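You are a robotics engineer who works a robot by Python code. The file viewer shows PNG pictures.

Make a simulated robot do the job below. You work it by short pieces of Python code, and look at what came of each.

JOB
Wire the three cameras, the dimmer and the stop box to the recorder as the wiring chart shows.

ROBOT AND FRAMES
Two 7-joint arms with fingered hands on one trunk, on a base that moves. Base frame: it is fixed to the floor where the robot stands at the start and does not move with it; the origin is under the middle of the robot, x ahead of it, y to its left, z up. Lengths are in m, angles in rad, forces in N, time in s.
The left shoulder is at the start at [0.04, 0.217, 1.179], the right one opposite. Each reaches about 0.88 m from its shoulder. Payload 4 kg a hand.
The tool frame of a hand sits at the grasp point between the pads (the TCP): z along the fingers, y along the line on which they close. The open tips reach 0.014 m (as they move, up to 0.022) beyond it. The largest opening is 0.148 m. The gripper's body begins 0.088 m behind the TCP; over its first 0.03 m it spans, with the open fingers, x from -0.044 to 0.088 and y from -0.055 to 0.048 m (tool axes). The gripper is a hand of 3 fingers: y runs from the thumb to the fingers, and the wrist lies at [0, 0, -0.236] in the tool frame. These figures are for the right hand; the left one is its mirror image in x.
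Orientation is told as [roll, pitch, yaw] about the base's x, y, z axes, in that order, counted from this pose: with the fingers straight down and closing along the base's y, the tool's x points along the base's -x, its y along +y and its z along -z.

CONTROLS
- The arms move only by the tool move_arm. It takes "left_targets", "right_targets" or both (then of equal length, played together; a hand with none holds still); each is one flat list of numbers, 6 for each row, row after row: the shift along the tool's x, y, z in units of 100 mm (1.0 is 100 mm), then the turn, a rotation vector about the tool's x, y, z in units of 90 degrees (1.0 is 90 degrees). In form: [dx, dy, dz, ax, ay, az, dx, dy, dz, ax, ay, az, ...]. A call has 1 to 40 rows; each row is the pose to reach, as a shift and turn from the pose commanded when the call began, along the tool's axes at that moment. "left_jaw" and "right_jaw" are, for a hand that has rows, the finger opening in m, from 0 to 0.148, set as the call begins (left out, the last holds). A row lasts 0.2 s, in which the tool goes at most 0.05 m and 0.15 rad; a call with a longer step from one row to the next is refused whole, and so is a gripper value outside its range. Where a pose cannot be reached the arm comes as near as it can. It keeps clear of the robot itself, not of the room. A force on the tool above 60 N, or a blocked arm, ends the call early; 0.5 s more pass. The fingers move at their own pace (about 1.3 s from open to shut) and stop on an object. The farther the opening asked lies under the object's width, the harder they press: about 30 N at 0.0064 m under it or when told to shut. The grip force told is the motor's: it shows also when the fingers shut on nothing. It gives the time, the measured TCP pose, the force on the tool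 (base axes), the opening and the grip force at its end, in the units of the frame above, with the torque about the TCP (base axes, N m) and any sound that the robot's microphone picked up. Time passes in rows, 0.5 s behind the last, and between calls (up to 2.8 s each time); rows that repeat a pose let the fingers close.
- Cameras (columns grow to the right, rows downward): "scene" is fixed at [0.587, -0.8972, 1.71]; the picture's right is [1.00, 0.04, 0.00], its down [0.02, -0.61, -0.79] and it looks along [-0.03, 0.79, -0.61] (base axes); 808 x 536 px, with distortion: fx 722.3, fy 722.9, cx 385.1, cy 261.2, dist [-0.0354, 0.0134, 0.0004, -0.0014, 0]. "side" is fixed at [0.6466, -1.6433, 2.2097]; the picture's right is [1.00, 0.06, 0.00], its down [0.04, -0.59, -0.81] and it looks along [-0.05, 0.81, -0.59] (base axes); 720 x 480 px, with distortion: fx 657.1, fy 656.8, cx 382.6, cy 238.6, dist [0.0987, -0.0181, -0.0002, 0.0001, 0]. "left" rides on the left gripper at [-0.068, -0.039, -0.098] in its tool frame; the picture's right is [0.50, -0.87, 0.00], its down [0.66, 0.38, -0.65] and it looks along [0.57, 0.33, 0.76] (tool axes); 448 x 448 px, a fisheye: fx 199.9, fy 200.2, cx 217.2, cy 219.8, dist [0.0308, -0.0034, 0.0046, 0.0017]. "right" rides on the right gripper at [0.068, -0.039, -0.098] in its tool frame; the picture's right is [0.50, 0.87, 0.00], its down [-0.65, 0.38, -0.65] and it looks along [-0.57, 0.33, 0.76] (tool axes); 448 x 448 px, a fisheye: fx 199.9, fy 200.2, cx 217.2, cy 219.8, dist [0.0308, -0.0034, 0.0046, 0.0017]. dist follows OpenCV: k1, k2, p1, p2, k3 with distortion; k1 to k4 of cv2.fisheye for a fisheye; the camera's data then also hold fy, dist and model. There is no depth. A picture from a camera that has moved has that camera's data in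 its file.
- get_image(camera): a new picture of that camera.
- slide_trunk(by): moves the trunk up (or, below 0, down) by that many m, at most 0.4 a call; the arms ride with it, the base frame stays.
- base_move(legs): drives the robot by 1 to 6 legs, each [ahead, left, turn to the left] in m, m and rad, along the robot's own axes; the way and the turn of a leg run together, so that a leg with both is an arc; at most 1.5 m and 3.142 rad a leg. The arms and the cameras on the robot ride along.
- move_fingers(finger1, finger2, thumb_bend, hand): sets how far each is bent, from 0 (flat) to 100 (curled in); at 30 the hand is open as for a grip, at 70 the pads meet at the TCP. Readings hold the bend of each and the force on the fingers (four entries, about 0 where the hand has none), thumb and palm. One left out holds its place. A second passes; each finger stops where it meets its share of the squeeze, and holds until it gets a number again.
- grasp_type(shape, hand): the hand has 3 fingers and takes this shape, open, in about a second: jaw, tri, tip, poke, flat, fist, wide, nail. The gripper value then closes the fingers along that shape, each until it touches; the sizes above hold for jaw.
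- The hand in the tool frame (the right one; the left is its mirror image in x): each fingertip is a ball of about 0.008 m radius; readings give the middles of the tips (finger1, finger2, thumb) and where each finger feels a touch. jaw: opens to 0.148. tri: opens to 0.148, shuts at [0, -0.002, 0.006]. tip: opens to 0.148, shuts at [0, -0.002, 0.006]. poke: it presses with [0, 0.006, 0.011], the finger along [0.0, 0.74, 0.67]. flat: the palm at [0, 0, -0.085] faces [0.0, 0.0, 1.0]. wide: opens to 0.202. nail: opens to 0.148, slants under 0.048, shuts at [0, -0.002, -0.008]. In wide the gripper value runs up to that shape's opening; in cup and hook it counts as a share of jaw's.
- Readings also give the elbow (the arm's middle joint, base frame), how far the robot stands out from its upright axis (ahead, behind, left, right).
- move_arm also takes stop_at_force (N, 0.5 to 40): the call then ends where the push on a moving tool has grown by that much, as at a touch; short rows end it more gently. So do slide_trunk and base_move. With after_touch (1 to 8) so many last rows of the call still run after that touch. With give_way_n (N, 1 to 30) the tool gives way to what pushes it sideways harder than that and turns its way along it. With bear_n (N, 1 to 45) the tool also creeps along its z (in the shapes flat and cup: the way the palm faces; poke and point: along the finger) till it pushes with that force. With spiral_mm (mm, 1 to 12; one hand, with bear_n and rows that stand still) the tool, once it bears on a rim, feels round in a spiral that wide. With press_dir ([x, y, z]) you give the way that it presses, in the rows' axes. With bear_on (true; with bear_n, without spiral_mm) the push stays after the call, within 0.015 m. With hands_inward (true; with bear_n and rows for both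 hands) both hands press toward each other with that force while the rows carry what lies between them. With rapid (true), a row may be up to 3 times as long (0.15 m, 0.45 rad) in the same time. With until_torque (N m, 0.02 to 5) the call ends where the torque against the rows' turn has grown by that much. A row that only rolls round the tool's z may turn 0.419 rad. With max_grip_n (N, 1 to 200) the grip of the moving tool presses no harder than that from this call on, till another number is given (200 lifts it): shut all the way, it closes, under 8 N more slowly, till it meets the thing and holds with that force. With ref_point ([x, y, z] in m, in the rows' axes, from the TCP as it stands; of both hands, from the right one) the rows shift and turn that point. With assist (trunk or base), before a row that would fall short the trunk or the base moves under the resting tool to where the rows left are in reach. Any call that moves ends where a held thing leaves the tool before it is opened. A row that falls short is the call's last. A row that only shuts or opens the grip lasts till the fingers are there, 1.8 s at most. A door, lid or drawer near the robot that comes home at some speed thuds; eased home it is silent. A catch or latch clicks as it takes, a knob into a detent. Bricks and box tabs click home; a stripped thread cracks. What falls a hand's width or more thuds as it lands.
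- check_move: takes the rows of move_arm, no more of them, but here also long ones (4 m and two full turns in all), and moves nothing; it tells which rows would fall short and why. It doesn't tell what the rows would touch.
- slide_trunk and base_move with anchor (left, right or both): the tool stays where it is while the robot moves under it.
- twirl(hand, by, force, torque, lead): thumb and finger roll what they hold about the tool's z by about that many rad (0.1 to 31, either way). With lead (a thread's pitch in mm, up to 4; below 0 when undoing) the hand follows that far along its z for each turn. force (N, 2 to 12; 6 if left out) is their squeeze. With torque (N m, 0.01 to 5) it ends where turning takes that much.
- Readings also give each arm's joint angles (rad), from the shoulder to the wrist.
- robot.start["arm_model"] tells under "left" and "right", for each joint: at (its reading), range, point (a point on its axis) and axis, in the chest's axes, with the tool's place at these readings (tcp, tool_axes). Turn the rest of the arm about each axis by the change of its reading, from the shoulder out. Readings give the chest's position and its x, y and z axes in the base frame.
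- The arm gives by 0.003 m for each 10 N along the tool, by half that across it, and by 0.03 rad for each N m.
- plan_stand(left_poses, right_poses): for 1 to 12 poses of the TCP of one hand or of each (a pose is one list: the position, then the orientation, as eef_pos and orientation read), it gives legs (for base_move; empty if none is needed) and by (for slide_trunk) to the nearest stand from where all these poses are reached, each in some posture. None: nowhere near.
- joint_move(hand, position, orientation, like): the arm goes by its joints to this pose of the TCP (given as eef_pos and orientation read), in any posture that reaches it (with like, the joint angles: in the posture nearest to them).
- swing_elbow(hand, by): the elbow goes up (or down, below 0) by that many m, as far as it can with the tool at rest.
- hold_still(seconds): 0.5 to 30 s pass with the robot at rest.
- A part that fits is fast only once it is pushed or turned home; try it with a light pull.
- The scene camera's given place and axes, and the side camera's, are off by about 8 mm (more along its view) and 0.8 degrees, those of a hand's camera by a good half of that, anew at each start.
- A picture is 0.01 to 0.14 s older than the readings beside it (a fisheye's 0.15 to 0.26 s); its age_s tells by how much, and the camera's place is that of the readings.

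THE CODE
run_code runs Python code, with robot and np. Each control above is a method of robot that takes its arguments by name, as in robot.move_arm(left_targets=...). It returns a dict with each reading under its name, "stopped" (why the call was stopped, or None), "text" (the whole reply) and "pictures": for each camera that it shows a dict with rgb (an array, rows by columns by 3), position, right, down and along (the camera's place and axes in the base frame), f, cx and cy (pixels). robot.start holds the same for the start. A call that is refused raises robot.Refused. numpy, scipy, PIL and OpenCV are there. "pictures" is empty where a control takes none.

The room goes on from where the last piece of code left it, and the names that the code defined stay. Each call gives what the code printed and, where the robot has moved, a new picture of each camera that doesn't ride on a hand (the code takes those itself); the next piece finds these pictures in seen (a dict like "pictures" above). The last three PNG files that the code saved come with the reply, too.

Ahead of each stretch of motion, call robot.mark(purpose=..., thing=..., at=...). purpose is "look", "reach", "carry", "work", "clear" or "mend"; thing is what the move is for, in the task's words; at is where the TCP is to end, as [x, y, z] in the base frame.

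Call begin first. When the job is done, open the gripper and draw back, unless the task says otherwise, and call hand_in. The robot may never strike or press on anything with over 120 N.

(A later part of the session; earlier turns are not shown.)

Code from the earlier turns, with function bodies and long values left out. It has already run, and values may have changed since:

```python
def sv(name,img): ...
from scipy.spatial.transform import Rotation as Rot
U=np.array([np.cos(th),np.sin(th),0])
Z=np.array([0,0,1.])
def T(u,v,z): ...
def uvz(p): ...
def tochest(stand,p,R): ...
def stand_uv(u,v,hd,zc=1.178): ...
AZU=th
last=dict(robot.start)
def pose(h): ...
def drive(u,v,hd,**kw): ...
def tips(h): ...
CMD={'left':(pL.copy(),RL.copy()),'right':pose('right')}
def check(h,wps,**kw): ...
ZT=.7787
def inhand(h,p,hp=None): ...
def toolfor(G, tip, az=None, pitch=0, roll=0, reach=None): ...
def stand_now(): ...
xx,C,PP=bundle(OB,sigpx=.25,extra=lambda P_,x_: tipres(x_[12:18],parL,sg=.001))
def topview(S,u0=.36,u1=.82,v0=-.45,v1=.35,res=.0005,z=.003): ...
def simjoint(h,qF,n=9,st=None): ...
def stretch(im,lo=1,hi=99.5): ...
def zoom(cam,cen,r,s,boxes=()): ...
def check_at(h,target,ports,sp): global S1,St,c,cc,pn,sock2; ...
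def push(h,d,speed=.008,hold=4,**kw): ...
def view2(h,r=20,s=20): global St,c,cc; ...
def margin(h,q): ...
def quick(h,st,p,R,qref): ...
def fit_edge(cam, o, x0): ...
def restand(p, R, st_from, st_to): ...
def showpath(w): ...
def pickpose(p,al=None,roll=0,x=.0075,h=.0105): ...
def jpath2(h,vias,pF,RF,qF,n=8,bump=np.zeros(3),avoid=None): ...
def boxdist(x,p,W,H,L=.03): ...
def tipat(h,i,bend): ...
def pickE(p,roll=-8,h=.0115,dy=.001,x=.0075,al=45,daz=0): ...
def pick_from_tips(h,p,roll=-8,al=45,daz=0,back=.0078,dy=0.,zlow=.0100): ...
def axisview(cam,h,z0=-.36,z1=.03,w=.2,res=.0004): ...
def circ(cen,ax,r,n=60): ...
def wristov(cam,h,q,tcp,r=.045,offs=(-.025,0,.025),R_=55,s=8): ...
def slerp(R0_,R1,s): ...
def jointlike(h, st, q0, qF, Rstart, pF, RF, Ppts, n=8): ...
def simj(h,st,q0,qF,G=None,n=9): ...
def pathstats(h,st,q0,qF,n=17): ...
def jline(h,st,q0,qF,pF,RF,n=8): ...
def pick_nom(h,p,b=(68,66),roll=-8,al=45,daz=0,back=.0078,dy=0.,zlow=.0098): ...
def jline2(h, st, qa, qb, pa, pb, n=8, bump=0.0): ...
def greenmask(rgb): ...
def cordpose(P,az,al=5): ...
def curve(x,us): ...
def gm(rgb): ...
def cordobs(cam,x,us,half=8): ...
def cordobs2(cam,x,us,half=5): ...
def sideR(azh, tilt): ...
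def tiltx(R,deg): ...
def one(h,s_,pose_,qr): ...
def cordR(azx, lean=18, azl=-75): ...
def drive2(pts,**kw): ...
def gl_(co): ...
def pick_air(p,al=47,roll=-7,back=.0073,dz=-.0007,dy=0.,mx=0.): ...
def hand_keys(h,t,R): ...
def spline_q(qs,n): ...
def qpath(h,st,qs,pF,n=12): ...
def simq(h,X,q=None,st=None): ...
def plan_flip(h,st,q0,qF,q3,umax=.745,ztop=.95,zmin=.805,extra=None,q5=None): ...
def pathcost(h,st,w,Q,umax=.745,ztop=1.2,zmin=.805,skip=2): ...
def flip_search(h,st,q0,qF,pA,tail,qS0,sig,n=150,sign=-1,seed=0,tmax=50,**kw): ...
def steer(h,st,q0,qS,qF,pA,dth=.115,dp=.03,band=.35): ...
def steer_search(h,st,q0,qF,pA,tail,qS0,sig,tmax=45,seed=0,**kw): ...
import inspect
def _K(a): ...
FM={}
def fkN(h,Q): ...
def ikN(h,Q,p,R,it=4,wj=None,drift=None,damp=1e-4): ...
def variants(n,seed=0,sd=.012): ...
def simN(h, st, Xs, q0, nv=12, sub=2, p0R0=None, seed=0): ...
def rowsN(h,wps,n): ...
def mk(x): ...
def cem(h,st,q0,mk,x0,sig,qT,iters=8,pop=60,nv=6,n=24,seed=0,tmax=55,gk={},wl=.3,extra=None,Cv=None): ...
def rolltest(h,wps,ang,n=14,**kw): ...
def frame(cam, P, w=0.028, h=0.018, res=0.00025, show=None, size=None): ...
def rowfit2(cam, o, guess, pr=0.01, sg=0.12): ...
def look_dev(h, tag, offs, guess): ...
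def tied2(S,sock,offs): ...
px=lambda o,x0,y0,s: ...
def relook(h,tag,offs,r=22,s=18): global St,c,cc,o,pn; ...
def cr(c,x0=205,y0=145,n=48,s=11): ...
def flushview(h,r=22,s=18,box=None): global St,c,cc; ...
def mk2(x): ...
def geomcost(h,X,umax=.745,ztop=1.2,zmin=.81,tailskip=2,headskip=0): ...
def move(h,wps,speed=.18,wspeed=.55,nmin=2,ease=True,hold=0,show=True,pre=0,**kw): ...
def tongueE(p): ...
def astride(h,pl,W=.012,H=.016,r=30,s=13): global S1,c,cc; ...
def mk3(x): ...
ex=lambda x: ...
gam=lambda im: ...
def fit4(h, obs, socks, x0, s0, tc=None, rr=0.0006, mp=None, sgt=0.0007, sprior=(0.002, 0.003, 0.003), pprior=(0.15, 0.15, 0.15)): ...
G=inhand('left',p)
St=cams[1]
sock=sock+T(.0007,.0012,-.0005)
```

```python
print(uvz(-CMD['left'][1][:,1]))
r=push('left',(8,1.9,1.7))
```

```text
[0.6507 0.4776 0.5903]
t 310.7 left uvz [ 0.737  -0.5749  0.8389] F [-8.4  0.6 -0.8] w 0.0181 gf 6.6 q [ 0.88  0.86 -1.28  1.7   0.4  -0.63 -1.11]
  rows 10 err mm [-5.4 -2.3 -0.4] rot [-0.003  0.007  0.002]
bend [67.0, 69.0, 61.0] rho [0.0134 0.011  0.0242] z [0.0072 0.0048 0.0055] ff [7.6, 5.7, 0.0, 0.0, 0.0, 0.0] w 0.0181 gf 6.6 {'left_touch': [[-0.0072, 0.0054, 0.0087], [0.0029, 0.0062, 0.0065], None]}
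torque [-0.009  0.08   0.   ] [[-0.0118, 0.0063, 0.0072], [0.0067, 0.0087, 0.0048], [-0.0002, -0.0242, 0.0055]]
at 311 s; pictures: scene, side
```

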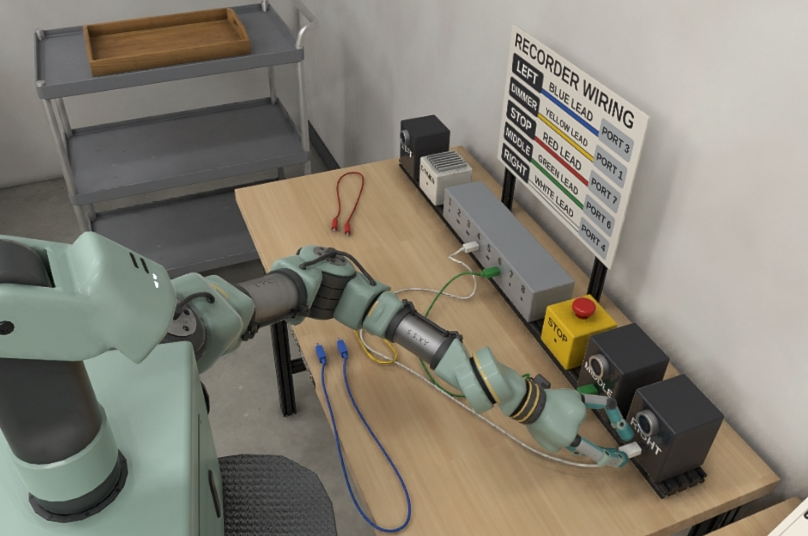

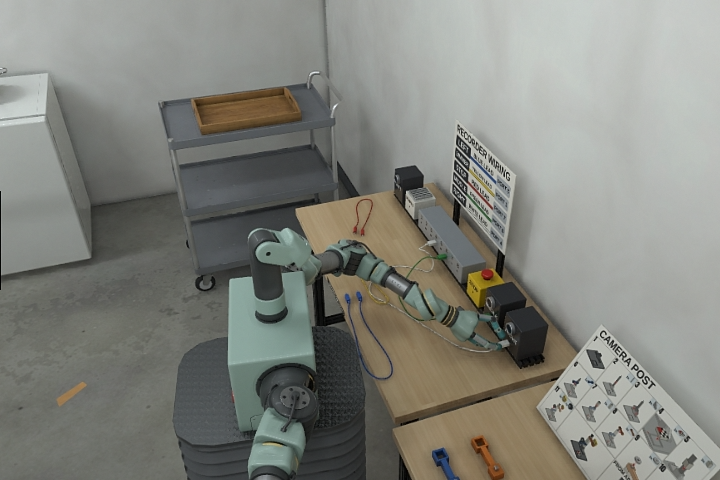

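```python
flushview('left')
```

```text
crop origin 205 155 scale 18 size 792 
crop origin 611 427 scale 18 size 792
at 311 s; pictures: a.png
```

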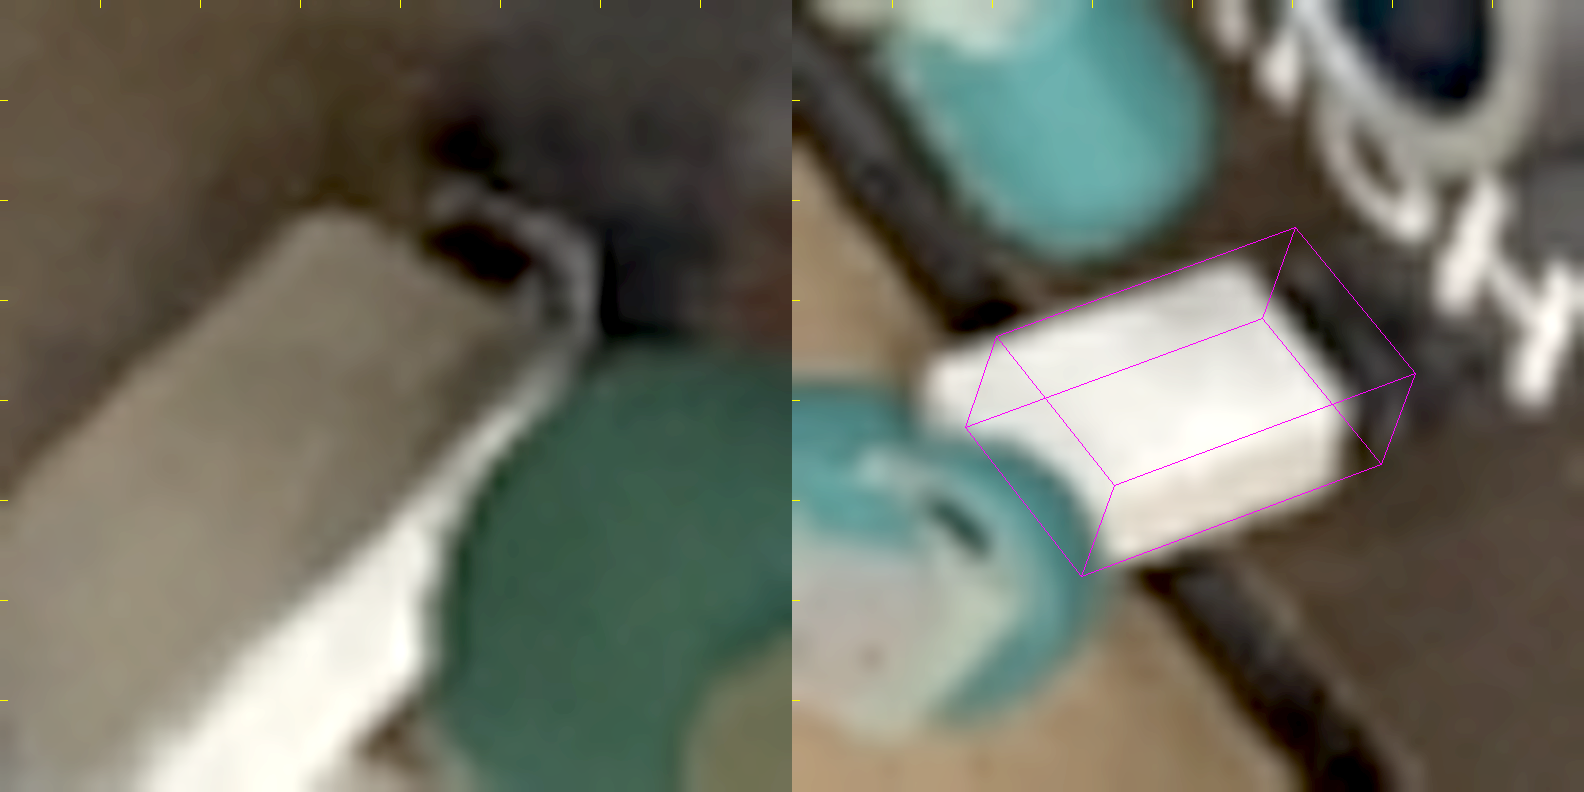

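```python
r=push('left',(3,-.4,5.2),speed=.008,hold=3)
```

```text
t 312.4 left uvz [ 0.7392 -0.5727  0.8444] F [-10.4   1.2  -2. ] w 0.0203 gf 8.2 q [ 0.9   0.87 -1.29  1.7   0.43 -0.63 -1.12]
  rows 7 err mm [-6.3  0.3 -0.1] rot [-0.005  0.01   0.002]
bend [66.0, 68.0, 61.0] rho [0.0146 0.0119 0.0242] z [0.0078 0.0056 0.0055] ff [10.3, 5.7, 0.0, 0.0, 0.0, 0.0] w 0.0203 gf 8.2 {'left_touch': [[-0.009, 0.0073, 0.0107], [0.0032, 0.0073, 0.0083], None]}
torque [ 0.016  0.113 -0.01 ] [[-0.0115, 0.009, 0.0078], [0.0072, 0.0095, 0.0056], [-0.0002, -0.0242, 0.0055]]
at 312 s; pictures: scene, side
```

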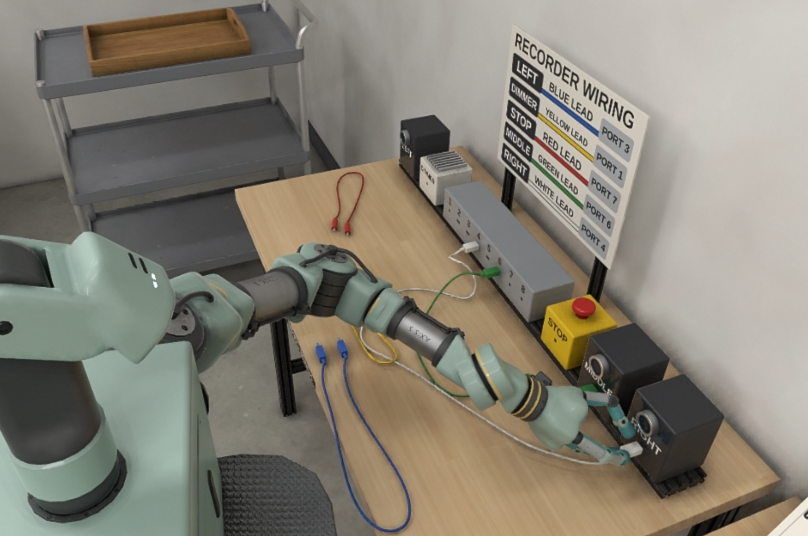

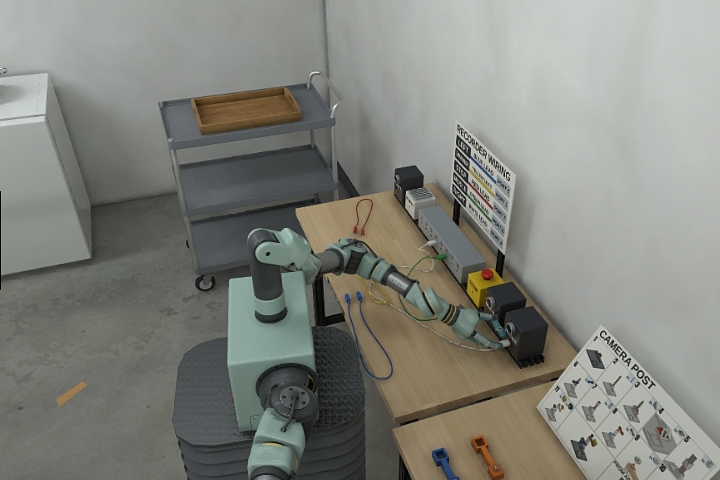

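```python
flushview('left')
```

```text
crop origin 205 155 scale 18 size 792 
crop origin 611 427 scale 18 size 792
at 312 s; pictures: a.png
```

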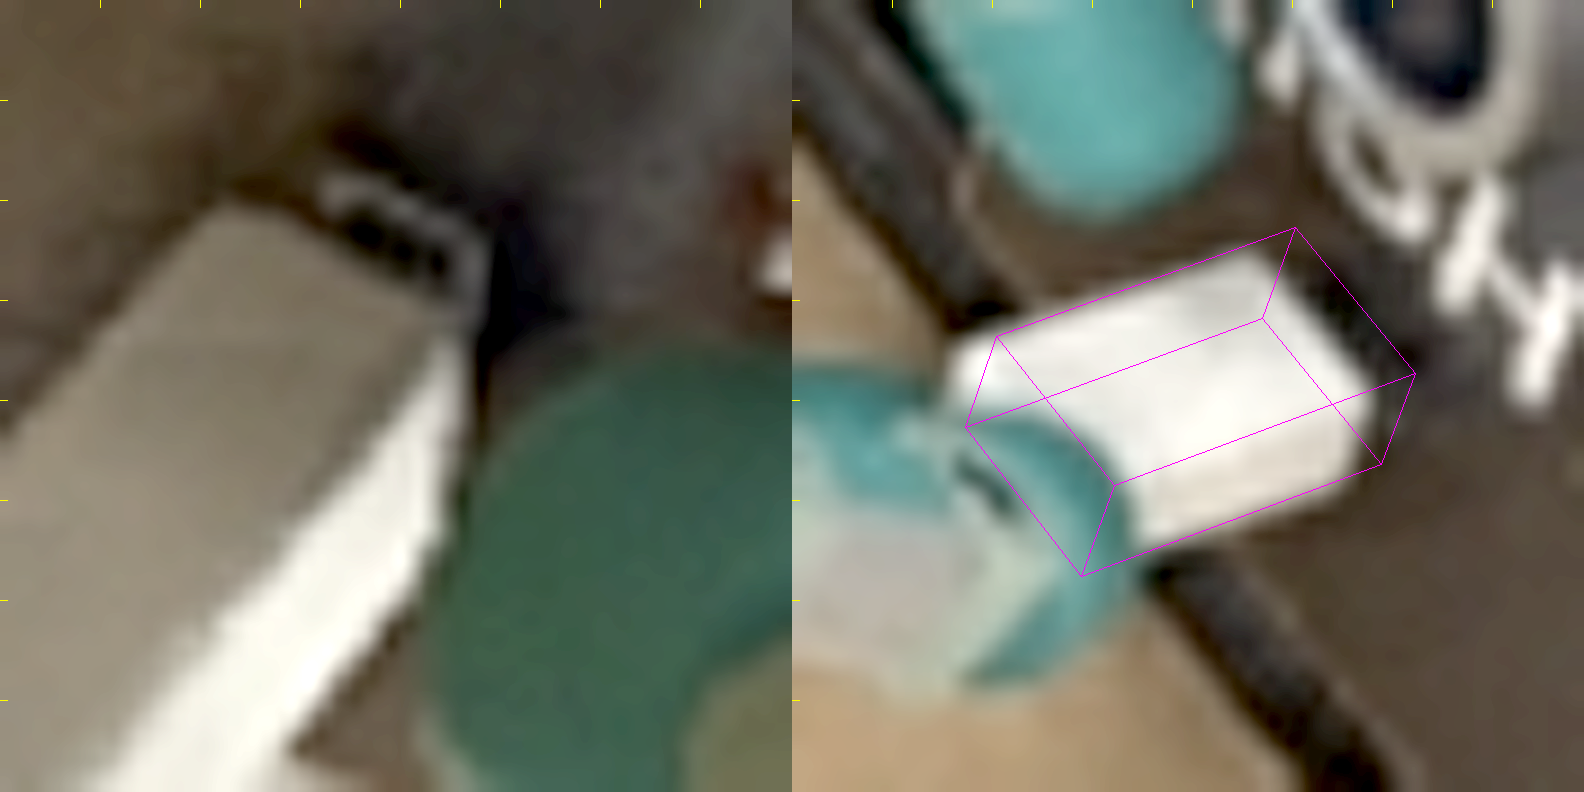

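```python
r=push('left',(10,.2,2.8),speed=.008,hold=3)
```

```text
t 314.5 left uvz [ 0.746  -0.5734  0.8479] F [-17.4   3.7   0.1] w 0.0248 gf 10.8 q [ 0.93  0.86 -1.31  1.67  0.46 -0.61 -1.15]
  rows 10 err mm [-9.5 -0.6  0.6] rot [-0.005  0.014 -0.001]
bend [65.0, 68.0, 61.0] rho [0.0173 0.0136 0.0242] z [0.0076 0.0056 0.0055] ff [12.9, 8.8, 0.1, 0.0, 0.0, 0.0] w 0.0248 gf 10.8 {'left_touch': [[-0.0103, 0.0106, 0.011], [0.0043, 0.0094, 0.0098], None]}
torque [ 0.078  0.228 -0.06 ] [[-0.0121, 0.0123, 0.0076], [0.006, 0.0122, 0.0056], [-0.0002, -0.0242, 0.0055]]
at 315 s; pictures: scene, side
```

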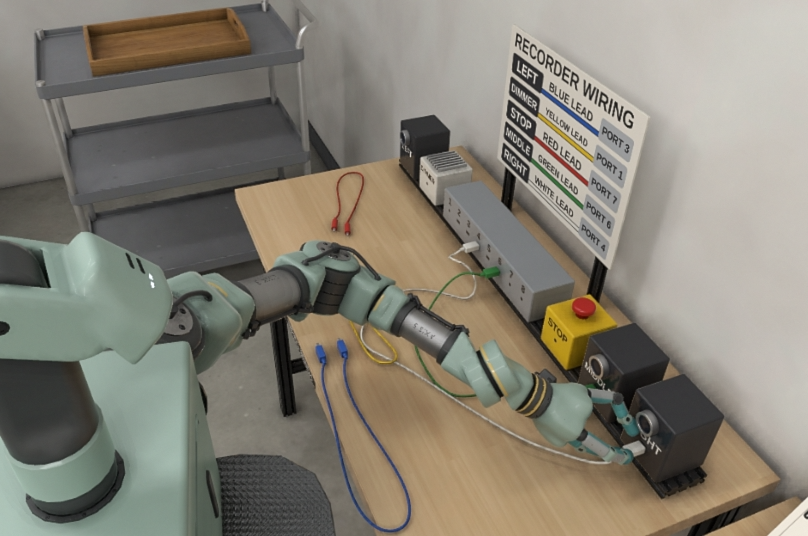

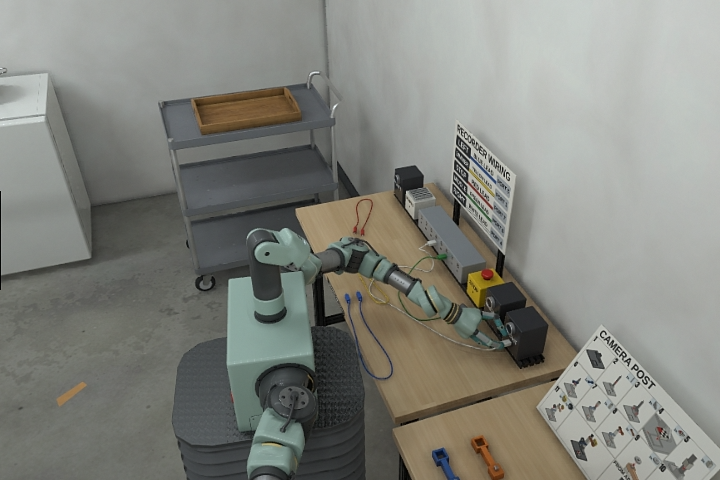

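```python
flushview('left')
```

```text
crop origin 205 155 scale 18 size 792 
crop origin 611 427 scale 18 size 792
at 315 s; pictures: a.png
```

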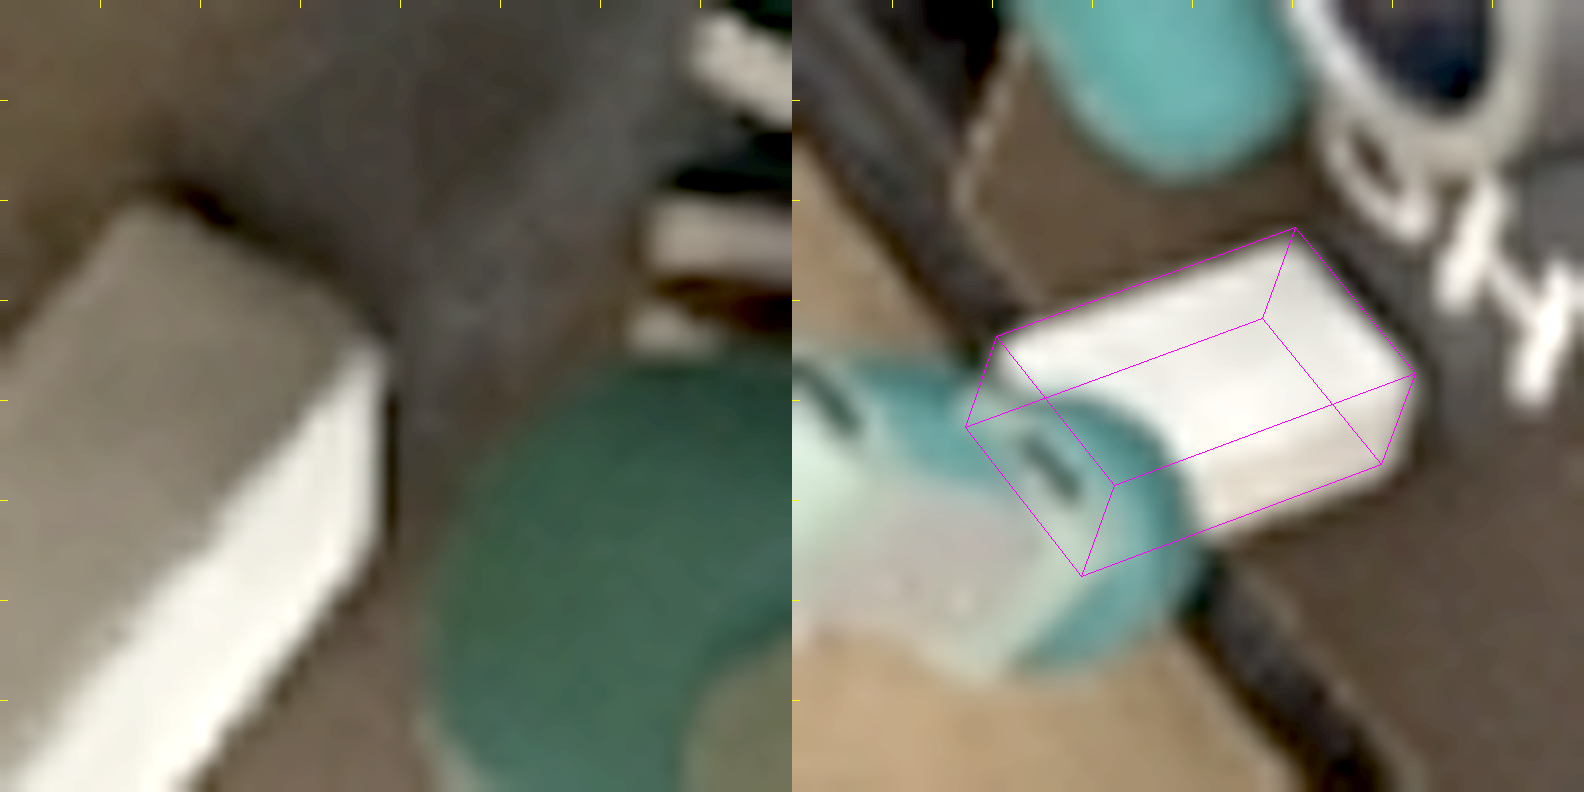

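```python
r=push('left',(3.2,.7,1.0),speed=.008,hold=2)
flushview('left')
```

```text
t 315.6 left uvz [ 0.7475 -0.5729  0.8482] F [-21.3   2.9   1.4] w 0.0261 gf 12.6 q [ 0.94  0.86 -1.32  1.66  0.47 -0.6  -1.16]
  rows 5 err mm [-11.2  -0.9  -0.1] rot [-0.008  0.014 -0.003]
bend [64.0, 68.0, 61.0] rho [0.0192 0.0153 0.0252] z [0.0079 0.0053 0.0058] ff [14.0, 11.8, 0.0, 0.1, 0.0, 0.0] w 0.0261 gf 12.6 {'left_touch': [[-0.0091, 0.0119, 0.0112], [0.0041, 0.0104, 0.01], None]}
torque [ 0.048  0.285 -0.14 ] [[-0.0123, 0.0148, 0.0079], [0.0053, 0.0143, 0.0053], [0.0009, -0.0252, 0.0058]]
crop origin 205 155 scale 18 size 792 
crop origin 611 427 scale 18 size 792
at 316 s; pictures: scene, side, a.png
```

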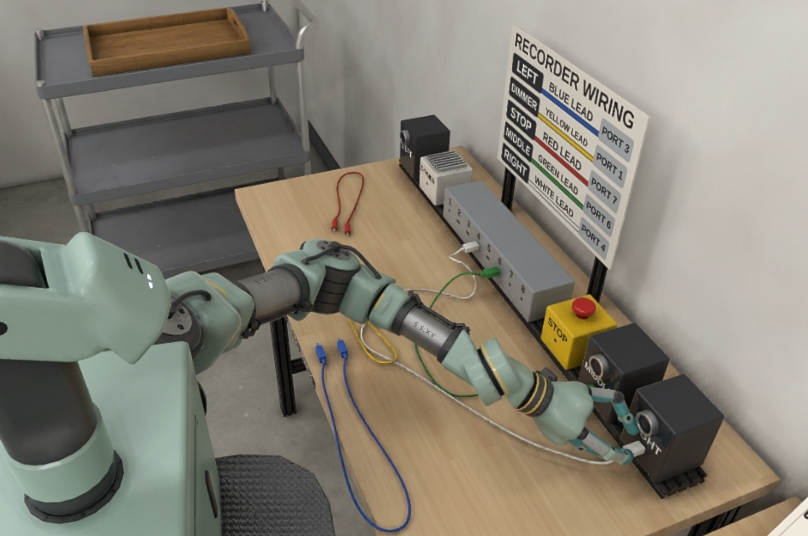

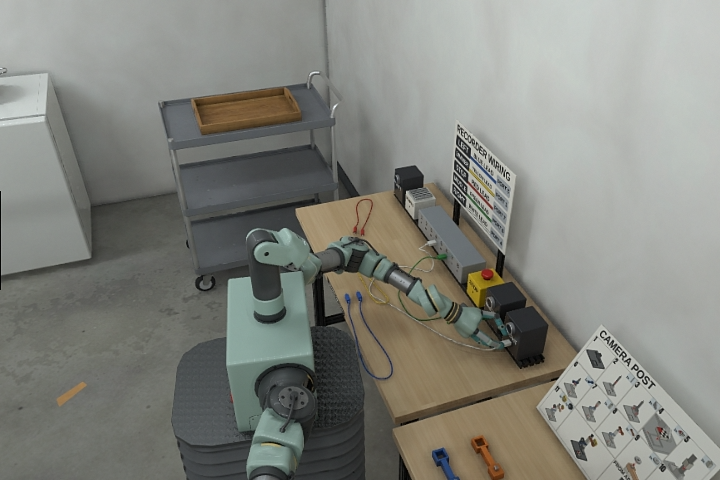

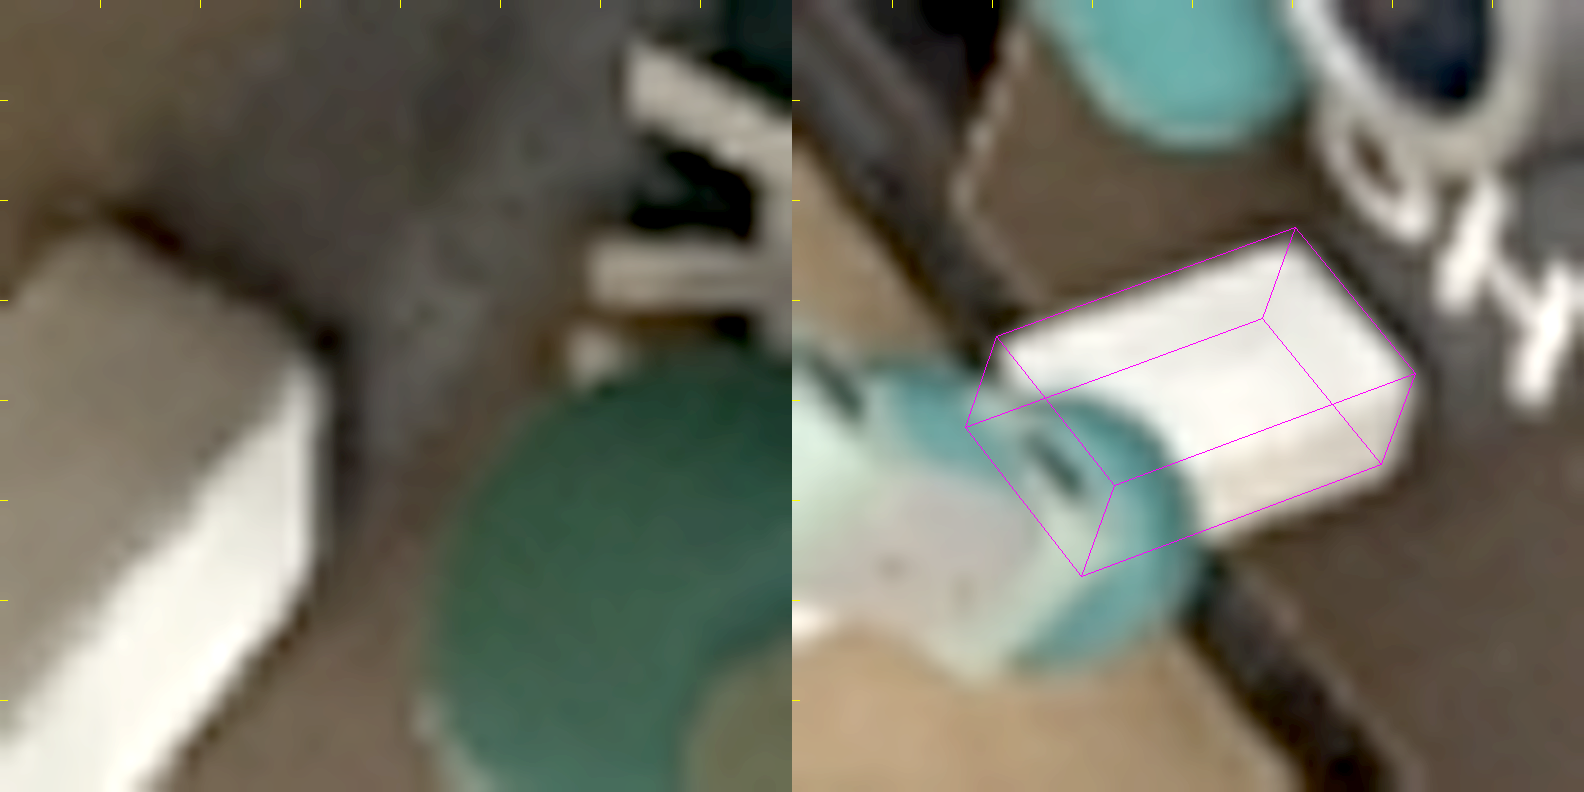

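```python
robot.mark(purpose='work',thing='light pull on the white plug in the RIGHT camera',at=[float(a) for a in CMD['left'][0]+T(-.0225,-.002,-.0085)])
r=push('left',(-22.5,-2.2,-8.3),speed=.018,hold=3)
```

```text
t 318.4 left uvz [ 0.7361 -0.5755  0.8424] F [ 1.5 -1.   0.1] w 0.0174 gf 0.7 q [ 0.88  0.87 -1.27  1.72  0.39 -0.64 -1.11]
STOPPED: stopped in row 10 (left hand): the held thing left the tool; the commanded pose is now the measured one
  rows 10 err mm [-0.  -1.2  2.4] rot [-0.002 -0.001  0.001]
bend [67.0, 71.0, 61.0] rho [0.0133 0.0069 0.0242] z [0.0069 0.0053 0.0055] ff [0.0, 0.6, 0.0, 0.0, 0.0, 0.1] w 0.0174 gf 0.7 {'left_touch': [None, [0.0014, 0.002, 0.008], None]}
torque [ 0.004  0.009 -0.01 ] [[-0.0117, 0.0063, 0.0069], [0.0069, 0.0002, 0.0053], [0.0004, -0.0242, 0.0055]]
at 318 s; pictures: scene, side
```

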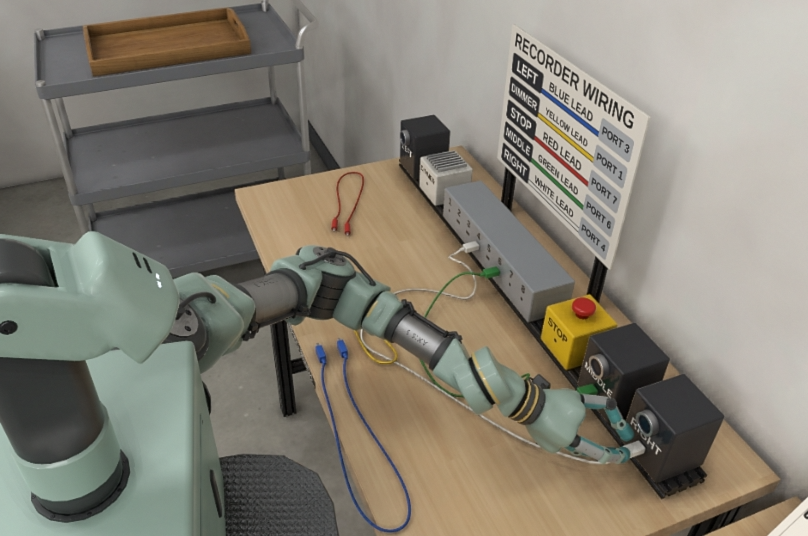

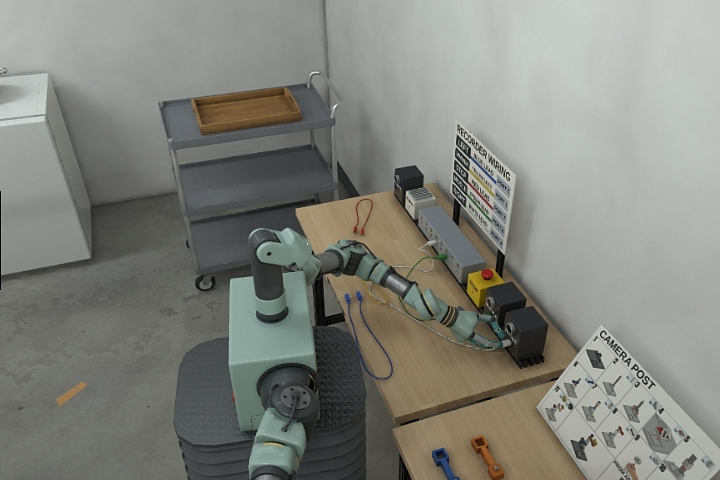

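```python
flushview('left')
S1=dict(C['S'],rgb=St['rgb']); sv('b.png',topview(S1,.40,.82,-.42,.42,res=.0006,z=.006))
```

```text
crop origin 205 155 scale 18 size 792 
crop origin 611 427 scale 18 size 792
at 318 s; pictures: a.png, b.png
```

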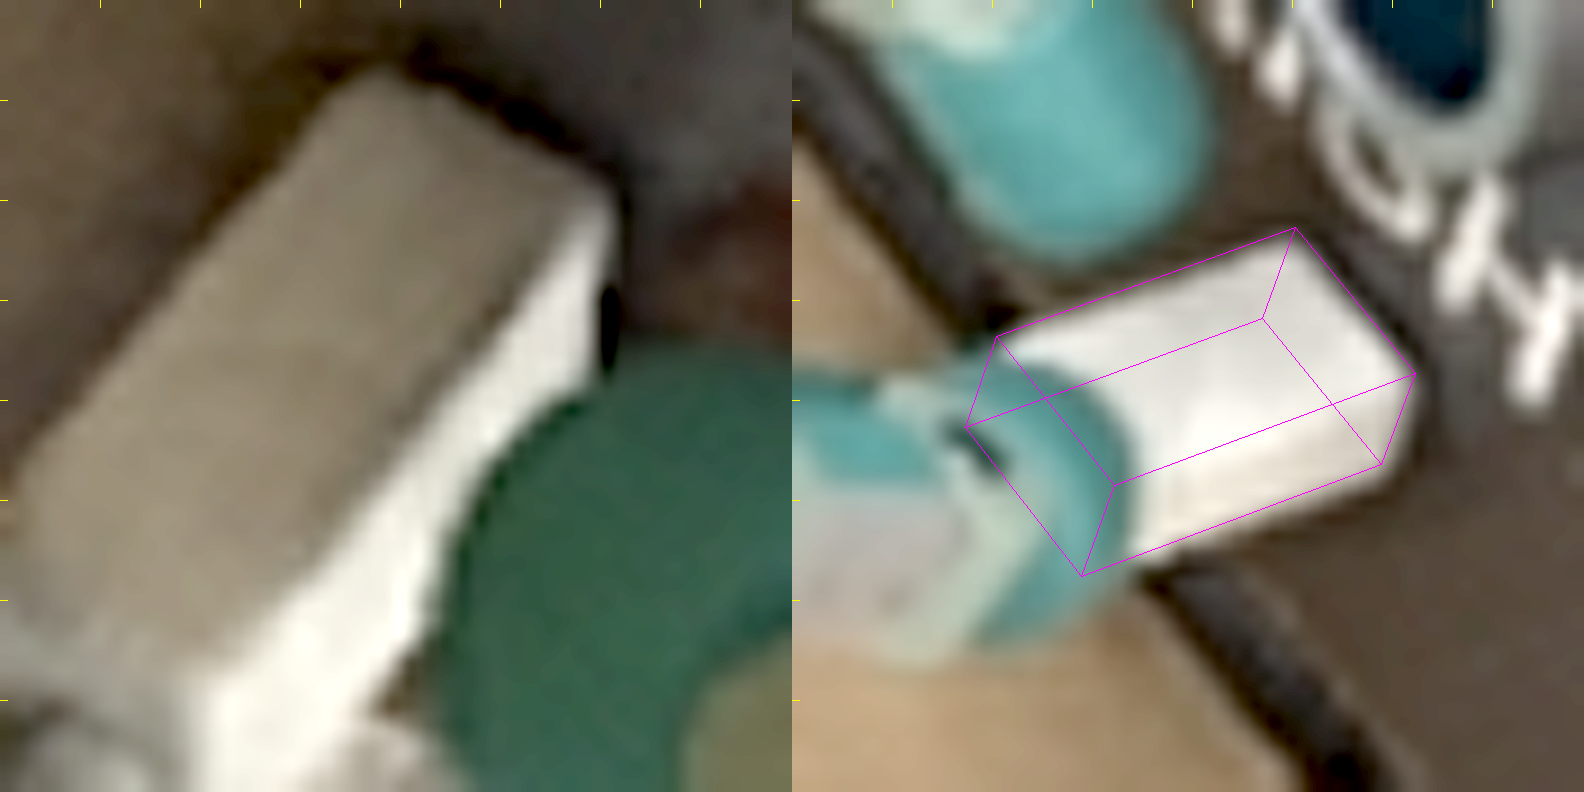

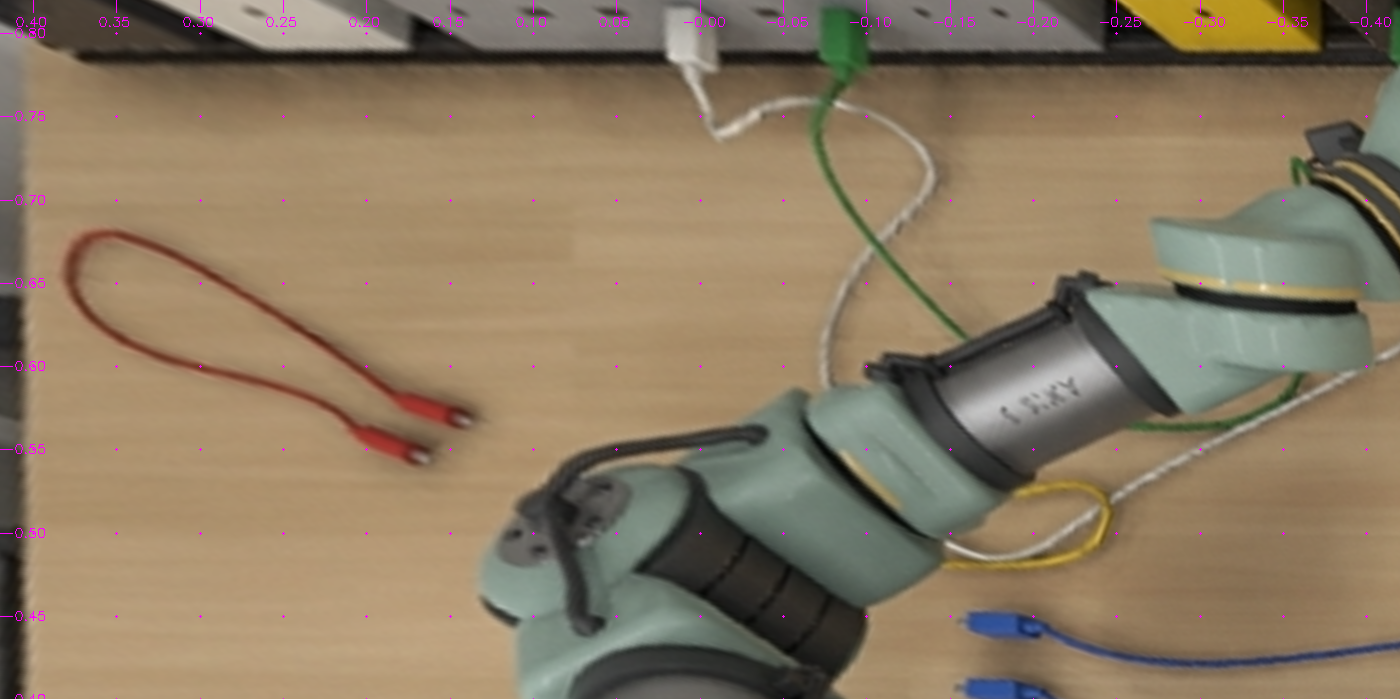

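```python
CMD['left']=(pose('left')[0]-.002*Z,CMD['left'][1]); sRIG=sock.copy(); sSTOP=T(.779,-.341,.835)
r1p=np.r_[T(.553,.187,ZT+.0065),AZU+np.radians(-112),0,0]
pk=pick_nom('left',r1p,b=(66,66),roll=0,al=48); G0=inhand('left',r1p,pk)
def bestN(h,st,p,R,n=60,seed=0):
    rng=np.random.default_rng(seed); rg=FM[h]['rg']; Q=rng.uniform(rg[:,0]*.8,rg[:,1]*.8,(n,7)); Q[:,:4]=np.array([.9,1.0,-1.3,1.5])+rng.normal(0,.35,(n,4))
    pc,Rc=tochest(st,p,R)
    for _ in range(14): Q,e=ikN(h,Q,np.tile(pc,(n,1)),np.tile(Rc,(n,1,1)),5)
    mg=np.minimum(Q-rg[:,0],rg[:,1]-Q).min(1); ok=(e<1e-3)&(Q[:,2]<-.5)&(Q[:,2]>-2.2); out={}
    for sg in(1,-1):
        i=np.where(ok&(Q[:,5]*sg>0))[0]
        if len(i): j=i[np.argmax(mg[i])]; out[sg]=(round(float(mg[j]),2),Q[j].round(2).tolist())
    return out
for uv_ in [(.10,-.05,.41),(.10,-.12,.41),(.10,-.18,.41),(.08,-.08,.24),(.08,-.15,.24)]:
    s_=stand_uv(*uv_); print(uv_,'pick',bestN('left',s_,*pk))
    for ro in(-40,-20,0): print('     roll',ro,bestN('left',s_,*toolfor(G0,sSTOP+.02*U,roll=np.radians(ro))))
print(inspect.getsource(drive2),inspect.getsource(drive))
```

```text
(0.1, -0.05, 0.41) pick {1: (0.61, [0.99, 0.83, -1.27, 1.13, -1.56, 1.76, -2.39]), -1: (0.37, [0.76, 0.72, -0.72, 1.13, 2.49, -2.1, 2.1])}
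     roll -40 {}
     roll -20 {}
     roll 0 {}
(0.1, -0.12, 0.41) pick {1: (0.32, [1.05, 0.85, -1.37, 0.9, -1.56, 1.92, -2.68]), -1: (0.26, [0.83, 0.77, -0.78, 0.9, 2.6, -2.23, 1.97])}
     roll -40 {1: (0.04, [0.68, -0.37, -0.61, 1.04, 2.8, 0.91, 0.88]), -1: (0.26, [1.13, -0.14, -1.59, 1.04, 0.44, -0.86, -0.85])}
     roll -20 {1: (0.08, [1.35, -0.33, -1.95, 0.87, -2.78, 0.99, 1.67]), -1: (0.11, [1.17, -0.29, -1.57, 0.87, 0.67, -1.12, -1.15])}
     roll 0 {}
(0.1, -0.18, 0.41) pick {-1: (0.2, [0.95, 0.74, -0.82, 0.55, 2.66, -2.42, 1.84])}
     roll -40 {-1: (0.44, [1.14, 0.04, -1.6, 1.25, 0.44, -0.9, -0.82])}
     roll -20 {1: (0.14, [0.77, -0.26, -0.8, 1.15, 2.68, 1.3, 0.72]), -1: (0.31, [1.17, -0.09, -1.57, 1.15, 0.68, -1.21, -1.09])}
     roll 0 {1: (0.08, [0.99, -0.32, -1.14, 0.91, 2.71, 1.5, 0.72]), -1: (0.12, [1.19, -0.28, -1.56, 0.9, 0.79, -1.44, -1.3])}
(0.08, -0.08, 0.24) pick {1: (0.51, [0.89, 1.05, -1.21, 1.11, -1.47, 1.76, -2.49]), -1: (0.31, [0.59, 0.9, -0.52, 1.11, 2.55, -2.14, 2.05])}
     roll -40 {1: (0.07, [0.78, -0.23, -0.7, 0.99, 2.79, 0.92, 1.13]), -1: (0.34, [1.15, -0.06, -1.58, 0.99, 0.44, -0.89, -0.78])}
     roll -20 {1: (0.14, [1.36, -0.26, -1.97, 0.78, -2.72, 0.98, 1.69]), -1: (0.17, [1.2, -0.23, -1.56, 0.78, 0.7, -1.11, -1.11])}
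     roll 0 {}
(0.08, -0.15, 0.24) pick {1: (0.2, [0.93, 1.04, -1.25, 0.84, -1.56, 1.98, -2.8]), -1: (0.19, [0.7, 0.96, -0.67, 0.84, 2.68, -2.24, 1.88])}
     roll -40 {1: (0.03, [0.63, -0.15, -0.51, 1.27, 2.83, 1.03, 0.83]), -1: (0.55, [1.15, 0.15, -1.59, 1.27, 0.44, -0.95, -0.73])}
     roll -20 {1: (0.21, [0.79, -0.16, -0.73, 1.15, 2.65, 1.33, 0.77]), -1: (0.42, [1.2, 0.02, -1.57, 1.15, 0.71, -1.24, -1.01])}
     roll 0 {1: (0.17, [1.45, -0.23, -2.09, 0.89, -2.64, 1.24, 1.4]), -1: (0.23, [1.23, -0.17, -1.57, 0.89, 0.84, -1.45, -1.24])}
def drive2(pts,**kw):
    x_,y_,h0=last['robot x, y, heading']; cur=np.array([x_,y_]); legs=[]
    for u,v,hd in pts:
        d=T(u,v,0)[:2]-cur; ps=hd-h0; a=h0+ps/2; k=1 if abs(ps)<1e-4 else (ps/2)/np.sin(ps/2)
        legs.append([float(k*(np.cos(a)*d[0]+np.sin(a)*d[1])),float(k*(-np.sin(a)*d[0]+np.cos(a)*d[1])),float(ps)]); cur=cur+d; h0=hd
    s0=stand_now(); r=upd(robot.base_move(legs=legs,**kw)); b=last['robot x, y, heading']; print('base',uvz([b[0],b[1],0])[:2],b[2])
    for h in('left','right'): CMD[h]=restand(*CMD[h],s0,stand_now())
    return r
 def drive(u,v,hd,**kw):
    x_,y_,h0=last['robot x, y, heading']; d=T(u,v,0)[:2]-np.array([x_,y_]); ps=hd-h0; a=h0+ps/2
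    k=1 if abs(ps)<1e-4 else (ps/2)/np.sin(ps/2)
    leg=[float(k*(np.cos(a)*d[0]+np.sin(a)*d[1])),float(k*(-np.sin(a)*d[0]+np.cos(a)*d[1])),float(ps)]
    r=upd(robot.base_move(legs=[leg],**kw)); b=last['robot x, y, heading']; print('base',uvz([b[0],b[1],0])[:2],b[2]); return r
at 318 s; pictures: none, as the robot has not moved
```

```python
h='left'; st=stand_now(); q0=np.array(last['left_joint angles']); p0,R0_=CMD[h]
stB=stand_uv(.07,-.10,.24,st[3])
trav=restand(pk[0]+.085*Z,pk[1],stB,st); print(uvz(trav[0]),bestN(h,st,*trav))
ret=[(p0+T(-.005,.010,.011),R0_),(p0+T(-.022,.022,.028),R0_)]
def mk4(x):
    w=[]
    for k,s in enumerate((.2,.6)):
        w.append((T(*x[6*k:6*k+3]),Rot.from_rotvec(T(*x[6*k+3:6*k+6])).as_matrix()@slerp(R0_,trav[1],s)))
    return ret+w+[trav]
ex=lambda x:30*(max(0,.895-x[2])+max(0,.895-x[8]))
qT=np.array([1.0,1.15,-1.3,1.25,-1.55,1.8,-2.4])
x0=np.array([.66,-.52,.90,0,0,0,.58,-.45,.90,0,0,0])
xw,mu,Cv=cem(h,st,q0,mk4,x0,np.array([.02,.02,.015,.15,.15,.15]*2),qT,iters=20,pop=50,nv=10,n=22,extra=ex,gk=dict(headskip=5,tailskip=0),tmax=40)
print(xw.round(3))
X,tt=rowsN(h,mk4(xw),22); H,E=simN(h,st,X[None],q0,nv=30,seed=99); print(H[0,0,::5].round(2),H[0,0,-1].round(2)); print((H[0,:,-1,5]>0).mean(),E.max())
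print(check(h,mk4(xw),speed=.16).split('\n')[0])
for a in (-4.8,2.5): print(a,rolltest(h,mk4(xw),a,n=14,speed=.16))
```

```text
[ 0.552  -0.3763  0.8832] {1: (0.54, [1.01, 1.13, -1.15, 1.18, -1.57, 1.96, -2.46]), -1: (0.11, [0.73, 1.01, -0.56, 1.18, 2.76, -2.28, 2.26])}
19 best 1.55 flip 1.00 step 0.11 L 4.0 popflip 1.00
[ 0.611 -0.484  0.896 -0.031 -0.113 -0.105  0.524 -0.434  0.904 -0.048 -0.036 -0.087]
[[ 0.88  0.89 -1.27  1.74  0.4  -0.64 -1.11]
 [ 0.88  1.01 -1.26  1.9   0.44 -0.69 -1.08]
 [ 0.8   1.2  -1.25  2.    0.25 -0.37 -1.21]
 [ 0.66  1.36 -1.18  1.94 -0.04  0.14 -1.44]
 [ 0.68  1.45 -1.22  1.87 -0.29  0.55 -1.6 ]
 [ 0.75  1.47 -1.23  1.78 -0.59  0.91 -1.72]
 [ 0.84  1.38 -1.22  1.61 -0.89  1.26 -1.88]
 [ 0.95  1.29 -1.23  1.44 -1.16  1.57 -2.1 ]
 [ 1.06  1.21 -1.28  1.3  -1.37  1.8  -2.33]] [ 1.11  1.18 -1.31  1.23 -1.46  1.89 -2.45]
1.0 9.915765549006936e-06
every row is in reach
23 rows + 14 x -0.34
-4.8 every row is in reach
23 rows + 14 x 0.18
2.5 left hand would fall short: row 27, 28, 29, 30, 31, 32, 33, 34, 35, 36, 37 (row 27: joint 7 at its end (1 is at the shoulder); short by 0.001 m and 0.122 rad; another posture of the arm reaches the last pose; with assist the robot looks for a place from which the rows are in reach)
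at 318 s; pictures: scene, side
```

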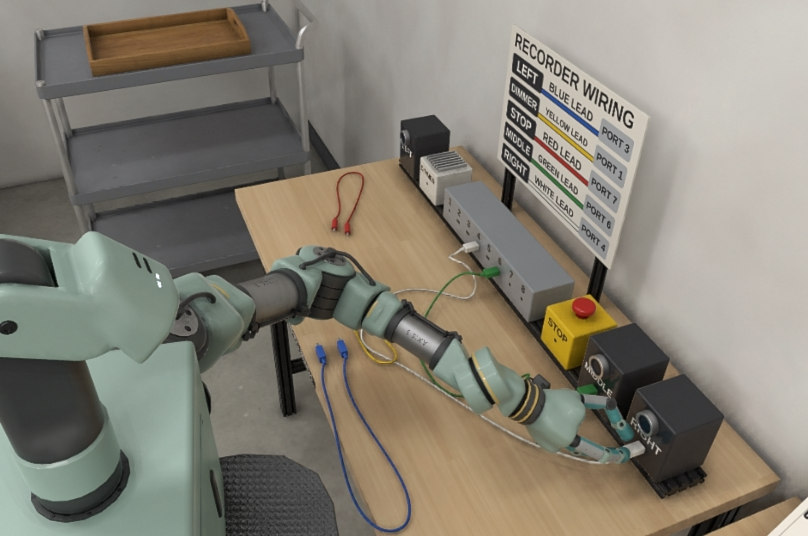

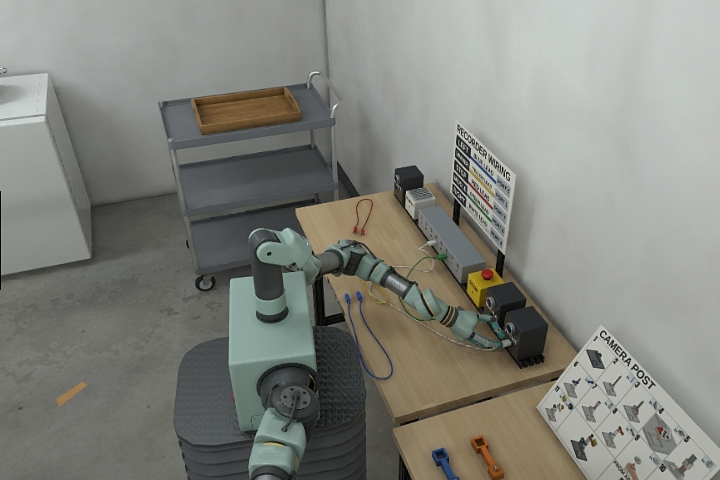

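```python
robot.mark(purpose='clear',thing='white plug in the RIGHT camera',at=[float(a) for a in trav[0]])
r=move('left',mk4(xw),speed=.16,pre=2,left_jaw=.027); tips('left')
if not r['stopped'] and last['left_joint angles'][5]>1:
    robot.mark(purpose='reach',thing='first plug of the red lead',at=[float(a) for a in pk[0]])
    r=drive2([(.07,-.10,.24)])
```

```text
t 324.2 left uvz [ 0.5529 -0.3763  0.8857] F [ 0.9 -0.  -1.3] w 0.0271 gf 0.0 q [ 1.1   1.18 -1.3   1.24 -1.46  1.87 -2.43]
  rows 25 err mm [0.9 0.1 2.5] rot [-0.003 -0.001 -0.002]
bend [63.0, 62.0, 63.0] rho [0.0209 0.0216 0.0202] z [0.0058 0.0058 0.0058] ff [0.0, 0.0, 0.1, 0.0, 0.1, 0.0] w 0.0271 gf 0.0 {'left_touch': [None, [0.0014, 0.002, 0.008], None]}
t 327.7 left uvz [0.5622 0.2095 0.8869] F [-0.4  0.6 -0.6] w 0.0271 gf 0.1 q [ 1.1   1.18 -1.3   1.24 -1.46  1.87 -2.43]
t 327.7 right uvz [ 0.322  -0.5701  1.023 ] F [-0.6  0.8  0.4] w 0.1478 gf 0.1 q [ 1.32  1.9  -1.32  2.08  2.56 -1.22 -1.65]
base [ 0.0725 -0.0984] 0.237
at 328 s; pictures: scene, side
```

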